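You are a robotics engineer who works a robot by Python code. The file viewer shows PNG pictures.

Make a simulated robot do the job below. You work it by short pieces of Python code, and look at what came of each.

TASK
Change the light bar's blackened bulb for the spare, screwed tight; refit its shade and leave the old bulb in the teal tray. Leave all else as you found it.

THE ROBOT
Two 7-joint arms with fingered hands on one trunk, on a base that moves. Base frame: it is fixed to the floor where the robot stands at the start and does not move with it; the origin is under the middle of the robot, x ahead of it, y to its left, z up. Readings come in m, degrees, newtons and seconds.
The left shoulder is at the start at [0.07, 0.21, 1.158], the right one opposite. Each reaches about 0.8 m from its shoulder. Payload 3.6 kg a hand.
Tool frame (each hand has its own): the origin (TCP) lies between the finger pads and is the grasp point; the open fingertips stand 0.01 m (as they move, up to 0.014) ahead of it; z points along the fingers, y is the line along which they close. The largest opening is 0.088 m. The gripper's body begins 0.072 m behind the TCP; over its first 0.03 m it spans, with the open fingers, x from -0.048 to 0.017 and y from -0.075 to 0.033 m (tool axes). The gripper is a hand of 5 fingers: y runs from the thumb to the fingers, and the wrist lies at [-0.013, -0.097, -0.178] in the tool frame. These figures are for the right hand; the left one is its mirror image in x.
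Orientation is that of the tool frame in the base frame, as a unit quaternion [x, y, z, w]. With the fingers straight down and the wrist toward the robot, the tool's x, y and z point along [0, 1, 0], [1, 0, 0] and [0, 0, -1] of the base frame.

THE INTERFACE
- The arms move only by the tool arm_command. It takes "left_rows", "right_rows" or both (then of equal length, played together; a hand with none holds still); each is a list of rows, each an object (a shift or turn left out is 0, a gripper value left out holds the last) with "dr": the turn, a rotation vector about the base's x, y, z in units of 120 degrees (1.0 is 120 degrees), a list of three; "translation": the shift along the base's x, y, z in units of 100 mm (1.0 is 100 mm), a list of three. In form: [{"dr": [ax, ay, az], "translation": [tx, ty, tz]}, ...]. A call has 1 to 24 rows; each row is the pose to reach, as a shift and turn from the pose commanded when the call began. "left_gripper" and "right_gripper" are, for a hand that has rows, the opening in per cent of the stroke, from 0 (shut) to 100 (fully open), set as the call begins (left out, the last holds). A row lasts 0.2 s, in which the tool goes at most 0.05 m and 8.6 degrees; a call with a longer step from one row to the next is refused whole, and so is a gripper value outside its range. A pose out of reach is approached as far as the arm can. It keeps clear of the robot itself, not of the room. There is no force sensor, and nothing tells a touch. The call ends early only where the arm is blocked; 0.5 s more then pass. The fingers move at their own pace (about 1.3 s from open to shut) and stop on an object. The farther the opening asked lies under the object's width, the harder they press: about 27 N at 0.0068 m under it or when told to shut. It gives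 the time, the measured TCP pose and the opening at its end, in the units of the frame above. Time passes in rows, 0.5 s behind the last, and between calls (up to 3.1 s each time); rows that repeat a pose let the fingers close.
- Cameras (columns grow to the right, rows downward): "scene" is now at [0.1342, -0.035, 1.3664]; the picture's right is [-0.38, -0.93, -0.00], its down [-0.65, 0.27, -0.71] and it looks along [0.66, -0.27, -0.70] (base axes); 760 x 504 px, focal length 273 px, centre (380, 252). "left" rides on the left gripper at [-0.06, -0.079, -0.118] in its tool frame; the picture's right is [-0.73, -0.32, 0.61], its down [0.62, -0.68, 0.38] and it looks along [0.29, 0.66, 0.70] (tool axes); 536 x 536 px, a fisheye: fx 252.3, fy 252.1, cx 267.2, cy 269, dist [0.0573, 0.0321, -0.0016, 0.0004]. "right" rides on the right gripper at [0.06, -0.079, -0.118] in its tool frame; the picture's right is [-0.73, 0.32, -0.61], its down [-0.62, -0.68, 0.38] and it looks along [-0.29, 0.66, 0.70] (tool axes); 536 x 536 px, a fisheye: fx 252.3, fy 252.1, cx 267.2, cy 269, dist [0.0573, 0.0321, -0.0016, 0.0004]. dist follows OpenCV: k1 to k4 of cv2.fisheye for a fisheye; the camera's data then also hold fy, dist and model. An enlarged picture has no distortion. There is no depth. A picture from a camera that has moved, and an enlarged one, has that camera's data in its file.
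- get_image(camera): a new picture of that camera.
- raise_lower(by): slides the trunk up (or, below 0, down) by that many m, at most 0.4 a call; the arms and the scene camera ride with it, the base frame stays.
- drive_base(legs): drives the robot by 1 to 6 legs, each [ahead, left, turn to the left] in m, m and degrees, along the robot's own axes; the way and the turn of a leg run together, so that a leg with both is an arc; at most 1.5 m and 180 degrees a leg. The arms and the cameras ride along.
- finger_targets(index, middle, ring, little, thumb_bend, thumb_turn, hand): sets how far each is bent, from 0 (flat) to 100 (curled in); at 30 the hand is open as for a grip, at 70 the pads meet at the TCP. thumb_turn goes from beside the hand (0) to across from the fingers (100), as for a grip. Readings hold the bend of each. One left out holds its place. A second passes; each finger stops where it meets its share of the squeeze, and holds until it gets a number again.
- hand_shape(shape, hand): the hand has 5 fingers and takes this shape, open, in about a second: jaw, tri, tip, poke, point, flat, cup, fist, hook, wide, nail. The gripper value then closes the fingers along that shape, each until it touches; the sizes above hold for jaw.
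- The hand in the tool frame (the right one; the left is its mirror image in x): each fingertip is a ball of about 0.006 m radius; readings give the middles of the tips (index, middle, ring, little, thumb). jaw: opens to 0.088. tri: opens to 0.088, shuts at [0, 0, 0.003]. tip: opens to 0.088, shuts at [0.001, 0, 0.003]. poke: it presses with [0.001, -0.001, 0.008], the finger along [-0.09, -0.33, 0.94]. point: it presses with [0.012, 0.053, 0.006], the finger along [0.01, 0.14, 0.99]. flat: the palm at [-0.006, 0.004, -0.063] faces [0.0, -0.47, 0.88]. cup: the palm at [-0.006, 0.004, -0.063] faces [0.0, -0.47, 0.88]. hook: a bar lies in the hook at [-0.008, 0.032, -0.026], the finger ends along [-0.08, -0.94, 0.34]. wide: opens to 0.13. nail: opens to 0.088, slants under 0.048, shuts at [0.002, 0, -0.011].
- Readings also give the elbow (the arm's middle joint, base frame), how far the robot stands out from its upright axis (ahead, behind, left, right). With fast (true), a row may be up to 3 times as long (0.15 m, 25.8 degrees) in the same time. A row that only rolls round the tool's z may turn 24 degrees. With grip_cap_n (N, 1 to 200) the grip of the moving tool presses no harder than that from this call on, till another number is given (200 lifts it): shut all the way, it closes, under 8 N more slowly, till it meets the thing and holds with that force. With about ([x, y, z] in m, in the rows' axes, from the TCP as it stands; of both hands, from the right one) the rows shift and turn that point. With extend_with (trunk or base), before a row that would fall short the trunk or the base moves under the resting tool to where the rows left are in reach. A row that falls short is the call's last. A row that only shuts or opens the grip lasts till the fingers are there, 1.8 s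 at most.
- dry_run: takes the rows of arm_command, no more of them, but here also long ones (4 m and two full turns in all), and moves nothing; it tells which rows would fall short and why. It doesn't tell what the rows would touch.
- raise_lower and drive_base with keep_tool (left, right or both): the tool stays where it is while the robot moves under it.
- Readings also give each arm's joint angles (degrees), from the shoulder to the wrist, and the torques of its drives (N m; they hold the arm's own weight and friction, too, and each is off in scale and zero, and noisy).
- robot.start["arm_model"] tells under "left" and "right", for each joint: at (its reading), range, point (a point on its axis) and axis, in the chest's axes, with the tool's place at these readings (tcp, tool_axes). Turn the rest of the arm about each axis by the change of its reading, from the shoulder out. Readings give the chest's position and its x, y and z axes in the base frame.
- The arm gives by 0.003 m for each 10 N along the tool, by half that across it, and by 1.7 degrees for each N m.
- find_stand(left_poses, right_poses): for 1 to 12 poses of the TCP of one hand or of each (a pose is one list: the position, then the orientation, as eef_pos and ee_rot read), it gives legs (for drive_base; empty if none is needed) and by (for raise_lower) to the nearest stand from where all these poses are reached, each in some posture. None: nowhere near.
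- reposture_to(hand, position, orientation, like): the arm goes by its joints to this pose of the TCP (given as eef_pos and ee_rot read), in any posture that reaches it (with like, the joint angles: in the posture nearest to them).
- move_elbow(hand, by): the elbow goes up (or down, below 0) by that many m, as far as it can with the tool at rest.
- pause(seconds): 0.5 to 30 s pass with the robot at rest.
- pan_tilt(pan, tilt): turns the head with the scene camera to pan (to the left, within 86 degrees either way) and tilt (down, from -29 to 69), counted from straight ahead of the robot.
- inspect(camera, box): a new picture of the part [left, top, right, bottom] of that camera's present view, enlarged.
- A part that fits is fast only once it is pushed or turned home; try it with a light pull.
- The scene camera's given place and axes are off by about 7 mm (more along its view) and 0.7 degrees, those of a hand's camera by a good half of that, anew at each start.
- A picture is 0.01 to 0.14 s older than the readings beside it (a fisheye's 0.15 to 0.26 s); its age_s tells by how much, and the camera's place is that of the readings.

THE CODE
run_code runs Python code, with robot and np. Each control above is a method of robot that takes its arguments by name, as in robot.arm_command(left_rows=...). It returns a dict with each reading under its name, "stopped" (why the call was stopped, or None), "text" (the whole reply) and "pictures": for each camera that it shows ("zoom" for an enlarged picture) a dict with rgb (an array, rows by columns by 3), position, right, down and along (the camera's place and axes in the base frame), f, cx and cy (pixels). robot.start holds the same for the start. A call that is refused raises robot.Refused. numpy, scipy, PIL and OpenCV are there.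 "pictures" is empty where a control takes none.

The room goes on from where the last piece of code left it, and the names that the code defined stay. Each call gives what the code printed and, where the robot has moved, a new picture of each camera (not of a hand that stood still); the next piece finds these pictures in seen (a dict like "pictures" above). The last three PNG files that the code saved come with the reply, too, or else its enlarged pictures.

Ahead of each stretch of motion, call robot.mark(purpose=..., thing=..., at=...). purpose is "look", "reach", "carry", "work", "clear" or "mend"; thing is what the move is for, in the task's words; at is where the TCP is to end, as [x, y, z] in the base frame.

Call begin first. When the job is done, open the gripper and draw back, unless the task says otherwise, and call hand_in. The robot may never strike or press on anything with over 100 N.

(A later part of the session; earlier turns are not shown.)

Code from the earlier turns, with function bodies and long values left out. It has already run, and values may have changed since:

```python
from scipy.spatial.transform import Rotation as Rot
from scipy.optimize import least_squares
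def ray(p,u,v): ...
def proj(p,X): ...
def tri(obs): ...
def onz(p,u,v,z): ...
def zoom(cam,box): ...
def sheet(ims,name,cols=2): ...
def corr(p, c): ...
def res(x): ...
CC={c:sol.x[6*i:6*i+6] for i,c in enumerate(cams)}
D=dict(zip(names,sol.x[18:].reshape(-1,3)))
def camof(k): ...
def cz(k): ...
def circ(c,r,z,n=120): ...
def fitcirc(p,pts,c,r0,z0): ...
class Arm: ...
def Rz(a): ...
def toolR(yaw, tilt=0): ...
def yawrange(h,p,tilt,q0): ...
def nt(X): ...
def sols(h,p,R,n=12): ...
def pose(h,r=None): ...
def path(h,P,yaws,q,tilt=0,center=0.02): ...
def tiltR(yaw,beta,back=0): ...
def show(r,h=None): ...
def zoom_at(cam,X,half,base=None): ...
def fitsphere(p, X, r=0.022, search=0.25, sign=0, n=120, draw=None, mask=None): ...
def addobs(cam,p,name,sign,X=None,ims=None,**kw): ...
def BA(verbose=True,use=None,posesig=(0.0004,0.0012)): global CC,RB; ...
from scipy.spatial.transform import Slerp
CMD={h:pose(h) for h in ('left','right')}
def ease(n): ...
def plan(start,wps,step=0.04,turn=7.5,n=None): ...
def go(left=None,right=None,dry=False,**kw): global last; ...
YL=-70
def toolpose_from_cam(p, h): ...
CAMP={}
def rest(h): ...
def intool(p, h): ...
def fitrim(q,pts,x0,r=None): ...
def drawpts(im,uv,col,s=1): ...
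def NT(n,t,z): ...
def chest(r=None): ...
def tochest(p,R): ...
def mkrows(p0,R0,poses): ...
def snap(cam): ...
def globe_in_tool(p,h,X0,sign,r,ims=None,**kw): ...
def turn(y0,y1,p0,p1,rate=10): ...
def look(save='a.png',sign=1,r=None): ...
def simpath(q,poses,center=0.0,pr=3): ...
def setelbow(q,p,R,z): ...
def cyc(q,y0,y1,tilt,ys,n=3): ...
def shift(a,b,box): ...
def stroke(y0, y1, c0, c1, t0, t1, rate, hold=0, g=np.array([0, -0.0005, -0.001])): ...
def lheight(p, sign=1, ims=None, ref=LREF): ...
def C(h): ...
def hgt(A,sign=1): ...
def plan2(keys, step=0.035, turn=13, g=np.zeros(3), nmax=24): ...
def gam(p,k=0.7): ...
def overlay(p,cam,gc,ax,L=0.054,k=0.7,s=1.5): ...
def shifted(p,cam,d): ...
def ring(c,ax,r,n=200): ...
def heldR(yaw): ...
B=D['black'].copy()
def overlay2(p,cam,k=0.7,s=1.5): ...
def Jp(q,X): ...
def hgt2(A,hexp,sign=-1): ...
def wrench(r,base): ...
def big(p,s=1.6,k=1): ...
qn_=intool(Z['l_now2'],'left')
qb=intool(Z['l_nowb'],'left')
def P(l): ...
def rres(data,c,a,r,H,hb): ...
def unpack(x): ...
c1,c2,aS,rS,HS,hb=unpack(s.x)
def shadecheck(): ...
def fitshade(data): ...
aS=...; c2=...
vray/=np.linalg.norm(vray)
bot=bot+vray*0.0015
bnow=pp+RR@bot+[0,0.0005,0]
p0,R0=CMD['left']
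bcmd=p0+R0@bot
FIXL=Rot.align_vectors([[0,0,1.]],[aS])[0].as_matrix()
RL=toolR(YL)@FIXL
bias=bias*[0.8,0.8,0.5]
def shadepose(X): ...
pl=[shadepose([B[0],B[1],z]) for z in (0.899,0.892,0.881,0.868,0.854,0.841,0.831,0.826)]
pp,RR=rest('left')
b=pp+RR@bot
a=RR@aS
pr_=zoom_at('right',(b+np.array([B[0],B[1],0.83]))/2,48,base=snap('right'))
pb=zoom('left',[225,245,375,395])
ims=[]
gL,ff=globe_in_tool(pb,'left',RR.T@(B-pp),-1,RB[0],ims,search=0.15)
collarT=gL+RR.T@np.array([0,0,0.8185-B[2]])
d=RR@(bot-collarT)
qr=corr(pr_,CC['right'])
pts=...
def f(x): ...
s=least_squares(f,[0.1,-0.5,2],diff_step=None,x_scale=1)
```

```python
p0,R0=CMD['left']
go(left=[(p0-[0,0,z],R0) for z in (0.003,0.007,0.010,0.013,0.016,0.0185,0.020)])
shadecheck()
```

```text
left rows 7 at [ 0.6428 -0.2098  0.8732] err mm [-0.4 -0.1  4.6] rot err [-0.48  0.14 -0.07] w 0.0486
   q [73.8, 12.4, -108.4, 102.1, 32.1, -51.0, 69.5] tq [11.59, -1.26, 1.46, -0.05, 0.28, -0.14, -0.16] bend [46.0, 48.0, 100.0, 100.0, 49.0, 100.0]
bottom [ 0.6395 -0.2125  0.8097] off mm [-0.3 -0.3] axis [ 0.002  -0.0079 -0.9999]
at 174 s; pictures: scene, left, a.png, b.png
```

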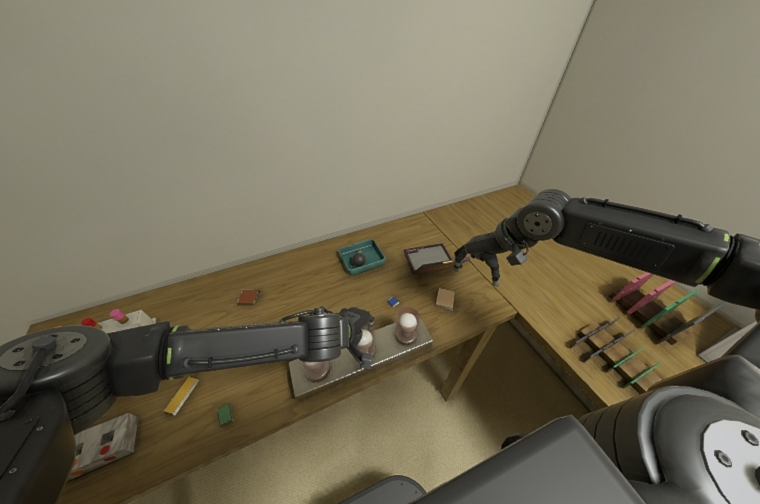

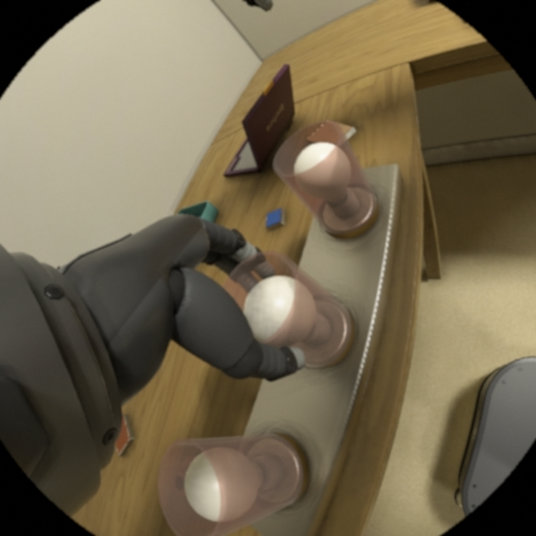

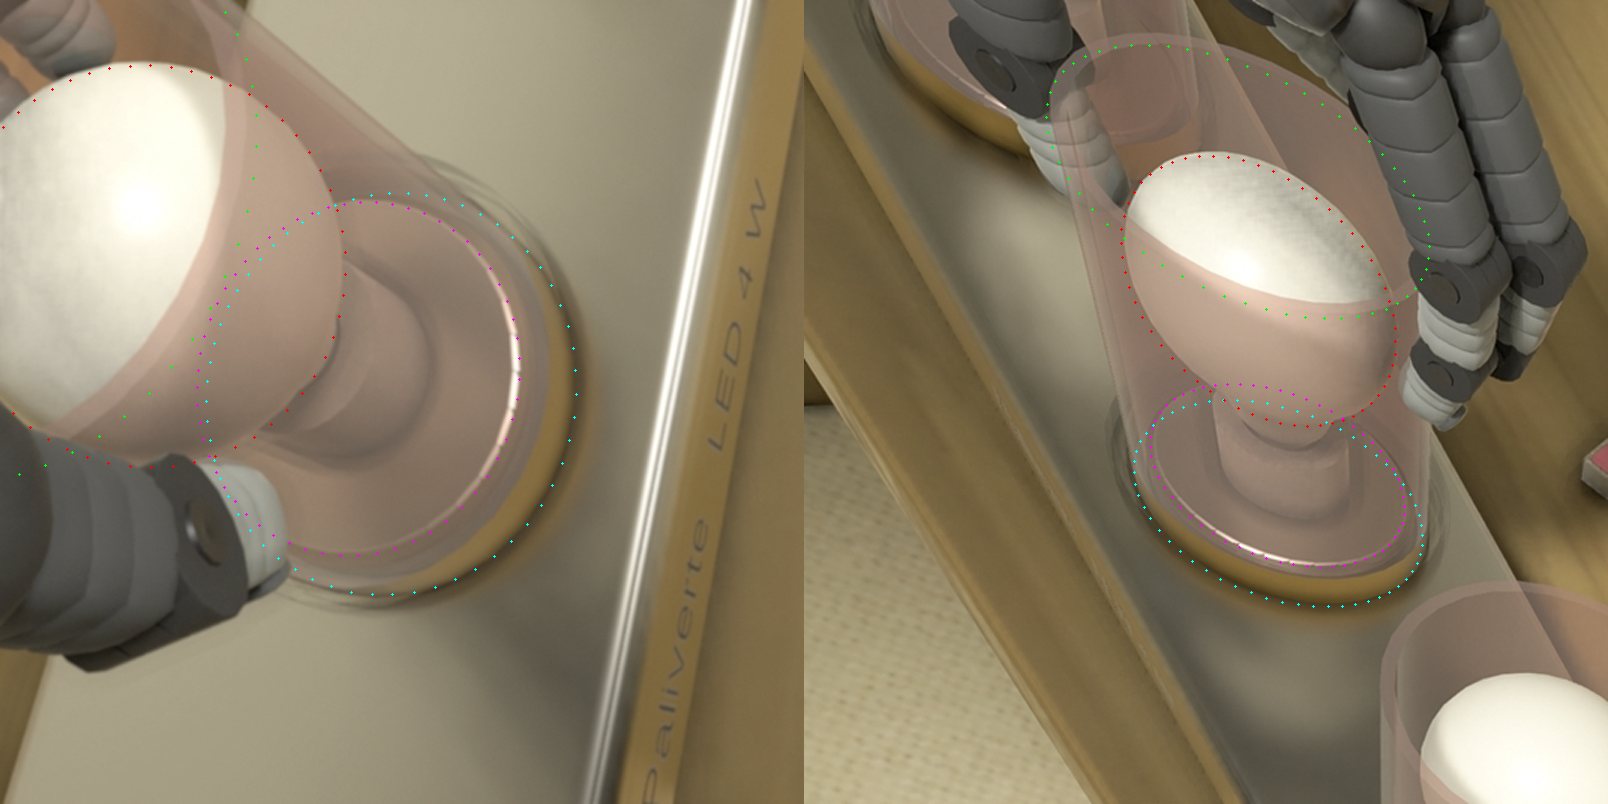

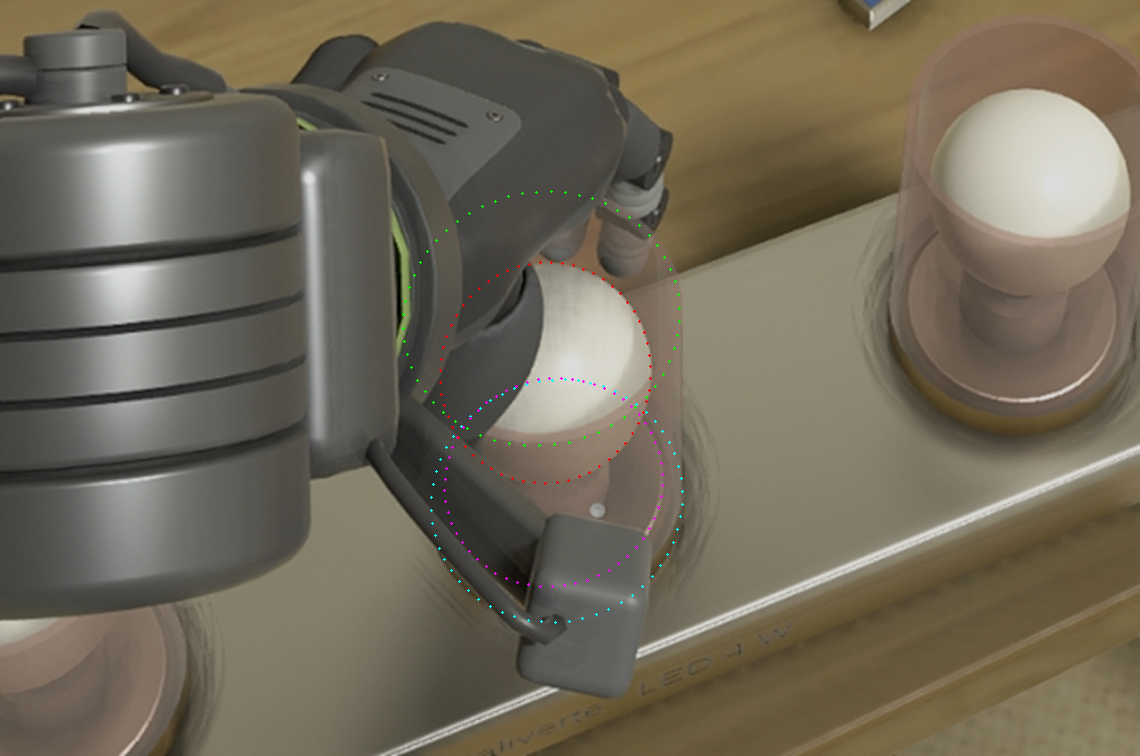

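```python
p0,R0=CMD['left']
LP=NT(-0.02,0.24,1.02)
pl=[(p0+[0,0,0.002],R0),(p0+[0,0,0.004],R0),(p0+[0,0,0.005],R0)]
pl+=plan(pl[-1],[(p0+[0,0,0.06],R0),(NT(-0.005,0.06,0.985),toolR(YL)),(LP,toolR(YL+10))],step=0.035)
r=go(left=pl,dry=True)
if 'every row' in r['text']:
    robot.mark(purpose='clear',thing='the shade',at=[float(x) for x in LP])
    go(left=pl,left_gripper=100)
f1=zoom('scene',[255,300,445,410]);f2=zoom('right',[45,20,195,250]);f3=zoom('right',[245,135,330,215])
sheet([f1['rgb']],'a.png',1);sheet([f2['rgb'],f3['rgb']],'b.png')
```

```text
every row is in reach
left rows 15 at [0.7224 0.0146 1.0204] err mm [-0.7  0.8  0.4] rot err [-0.08 -0.14 -0.23] w 0.0861
   q [94.3, 61.5, -104.3, 140.1, 53.1, -56.8, 55.0] tq [12.85, -0.42, 3.32, -0.37, -0.12, 0.14, -0.03] bend [31.0, 30.0, 95.0, 96.0, 30.0, 97.0]
at 178 s; pictures: scene, left, a.png, b.png
```

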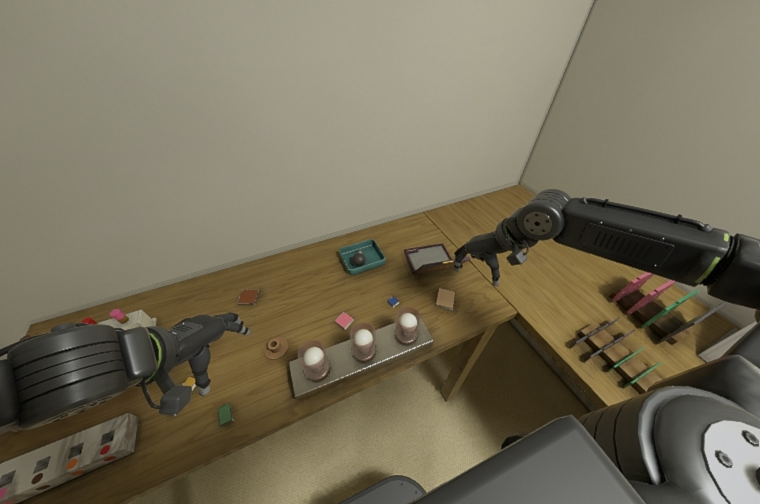

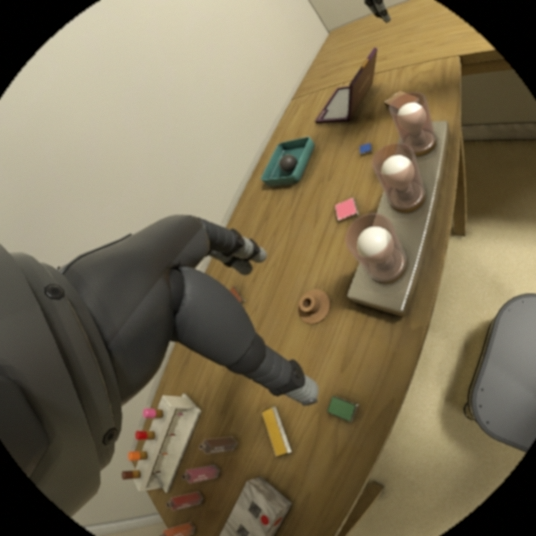

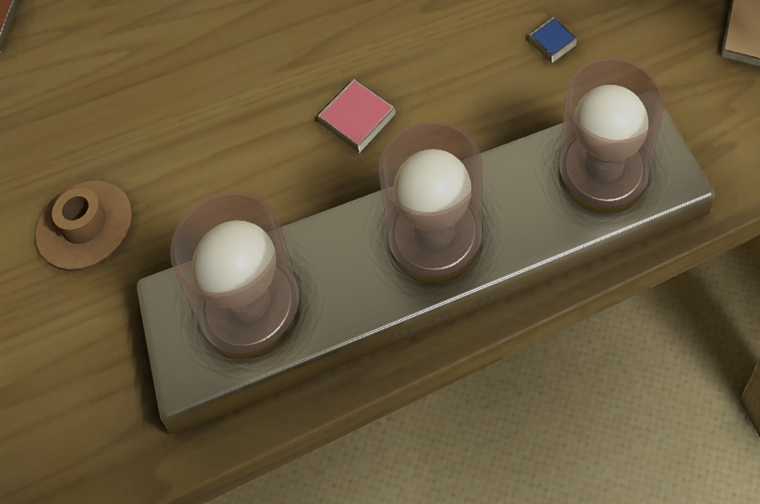

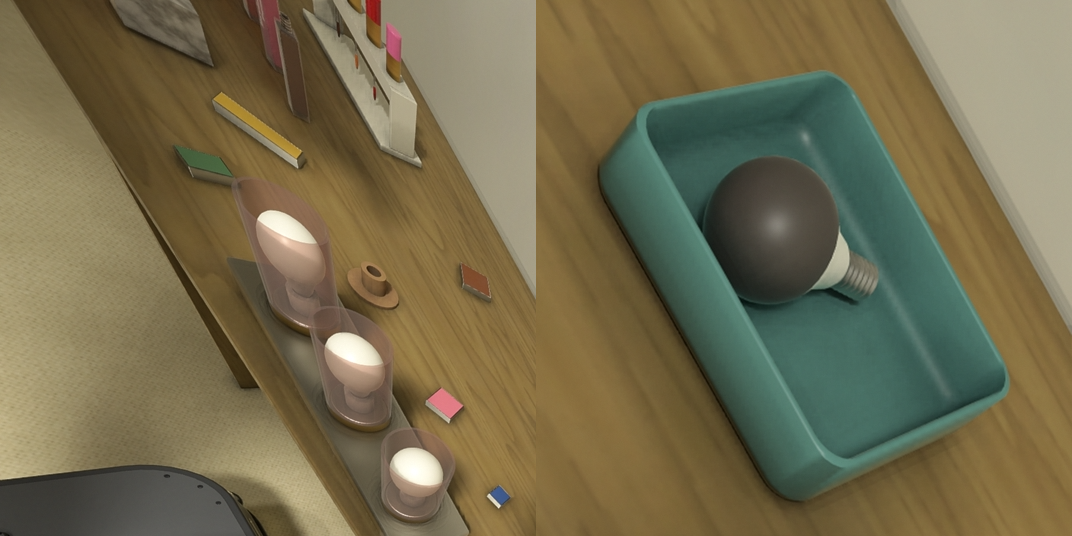

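```python
ims=[]
for cam,hf in (('right',42),('left',42)):
    for nm in ('black','R'):
        X=D[nm].copy();X[2]=0.85
        p=zoom_at(cam,X,hf,base=snap(cam));q=corr(p,CC[cam]);im=gam(p,0.8)
        drawpts(im,proj(q,circ(D[nm],rS,0.810,50)),(0,255,255));drawpts(im,proj(q,circ(D[nm],rS,0.810+HS,50)),(0,255,0));ims.append(im)
sheet(ims,'a.png')
```

```text
at 178 s; pictures: a.png
```

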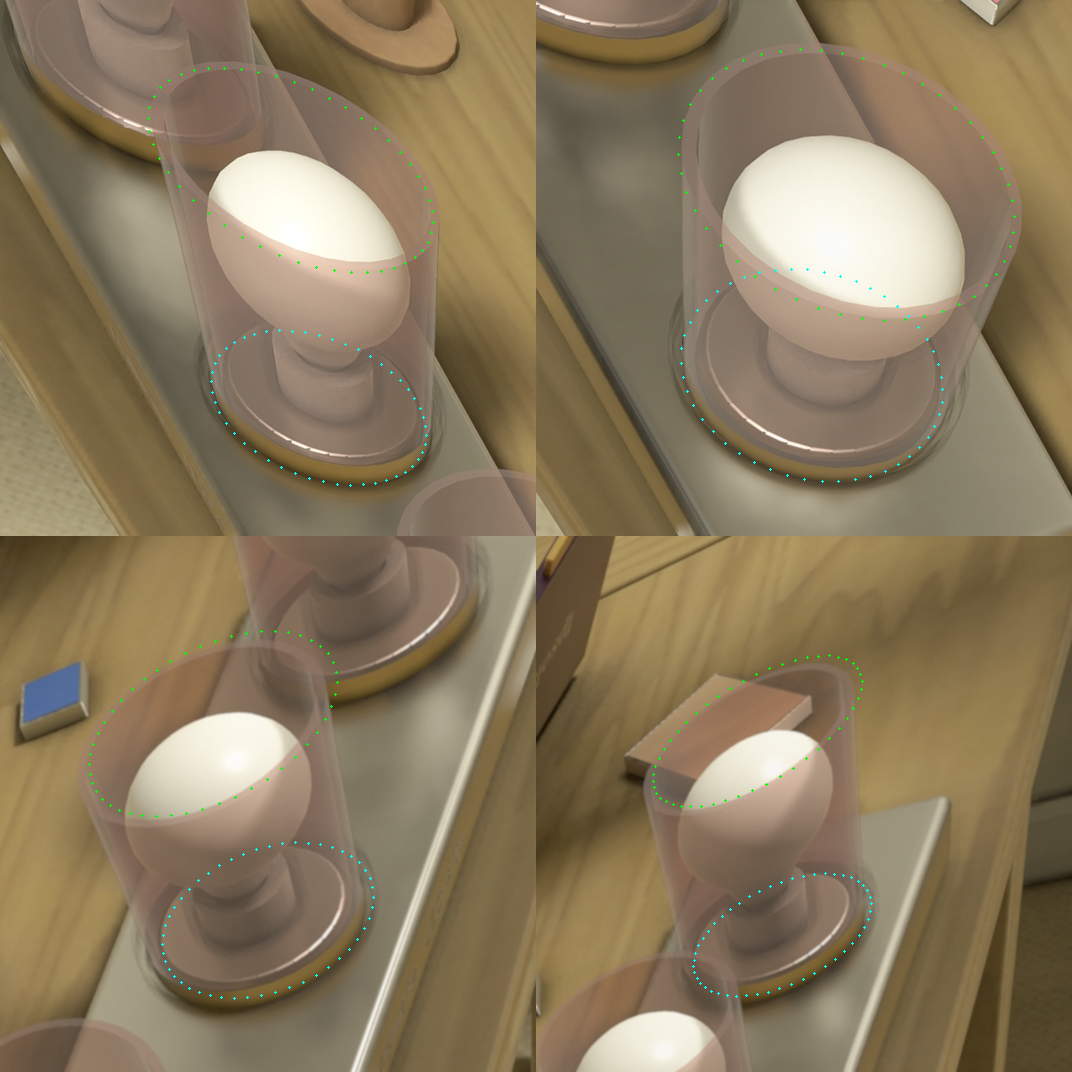

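Request:
hand_in()

```text
Handed in.
```

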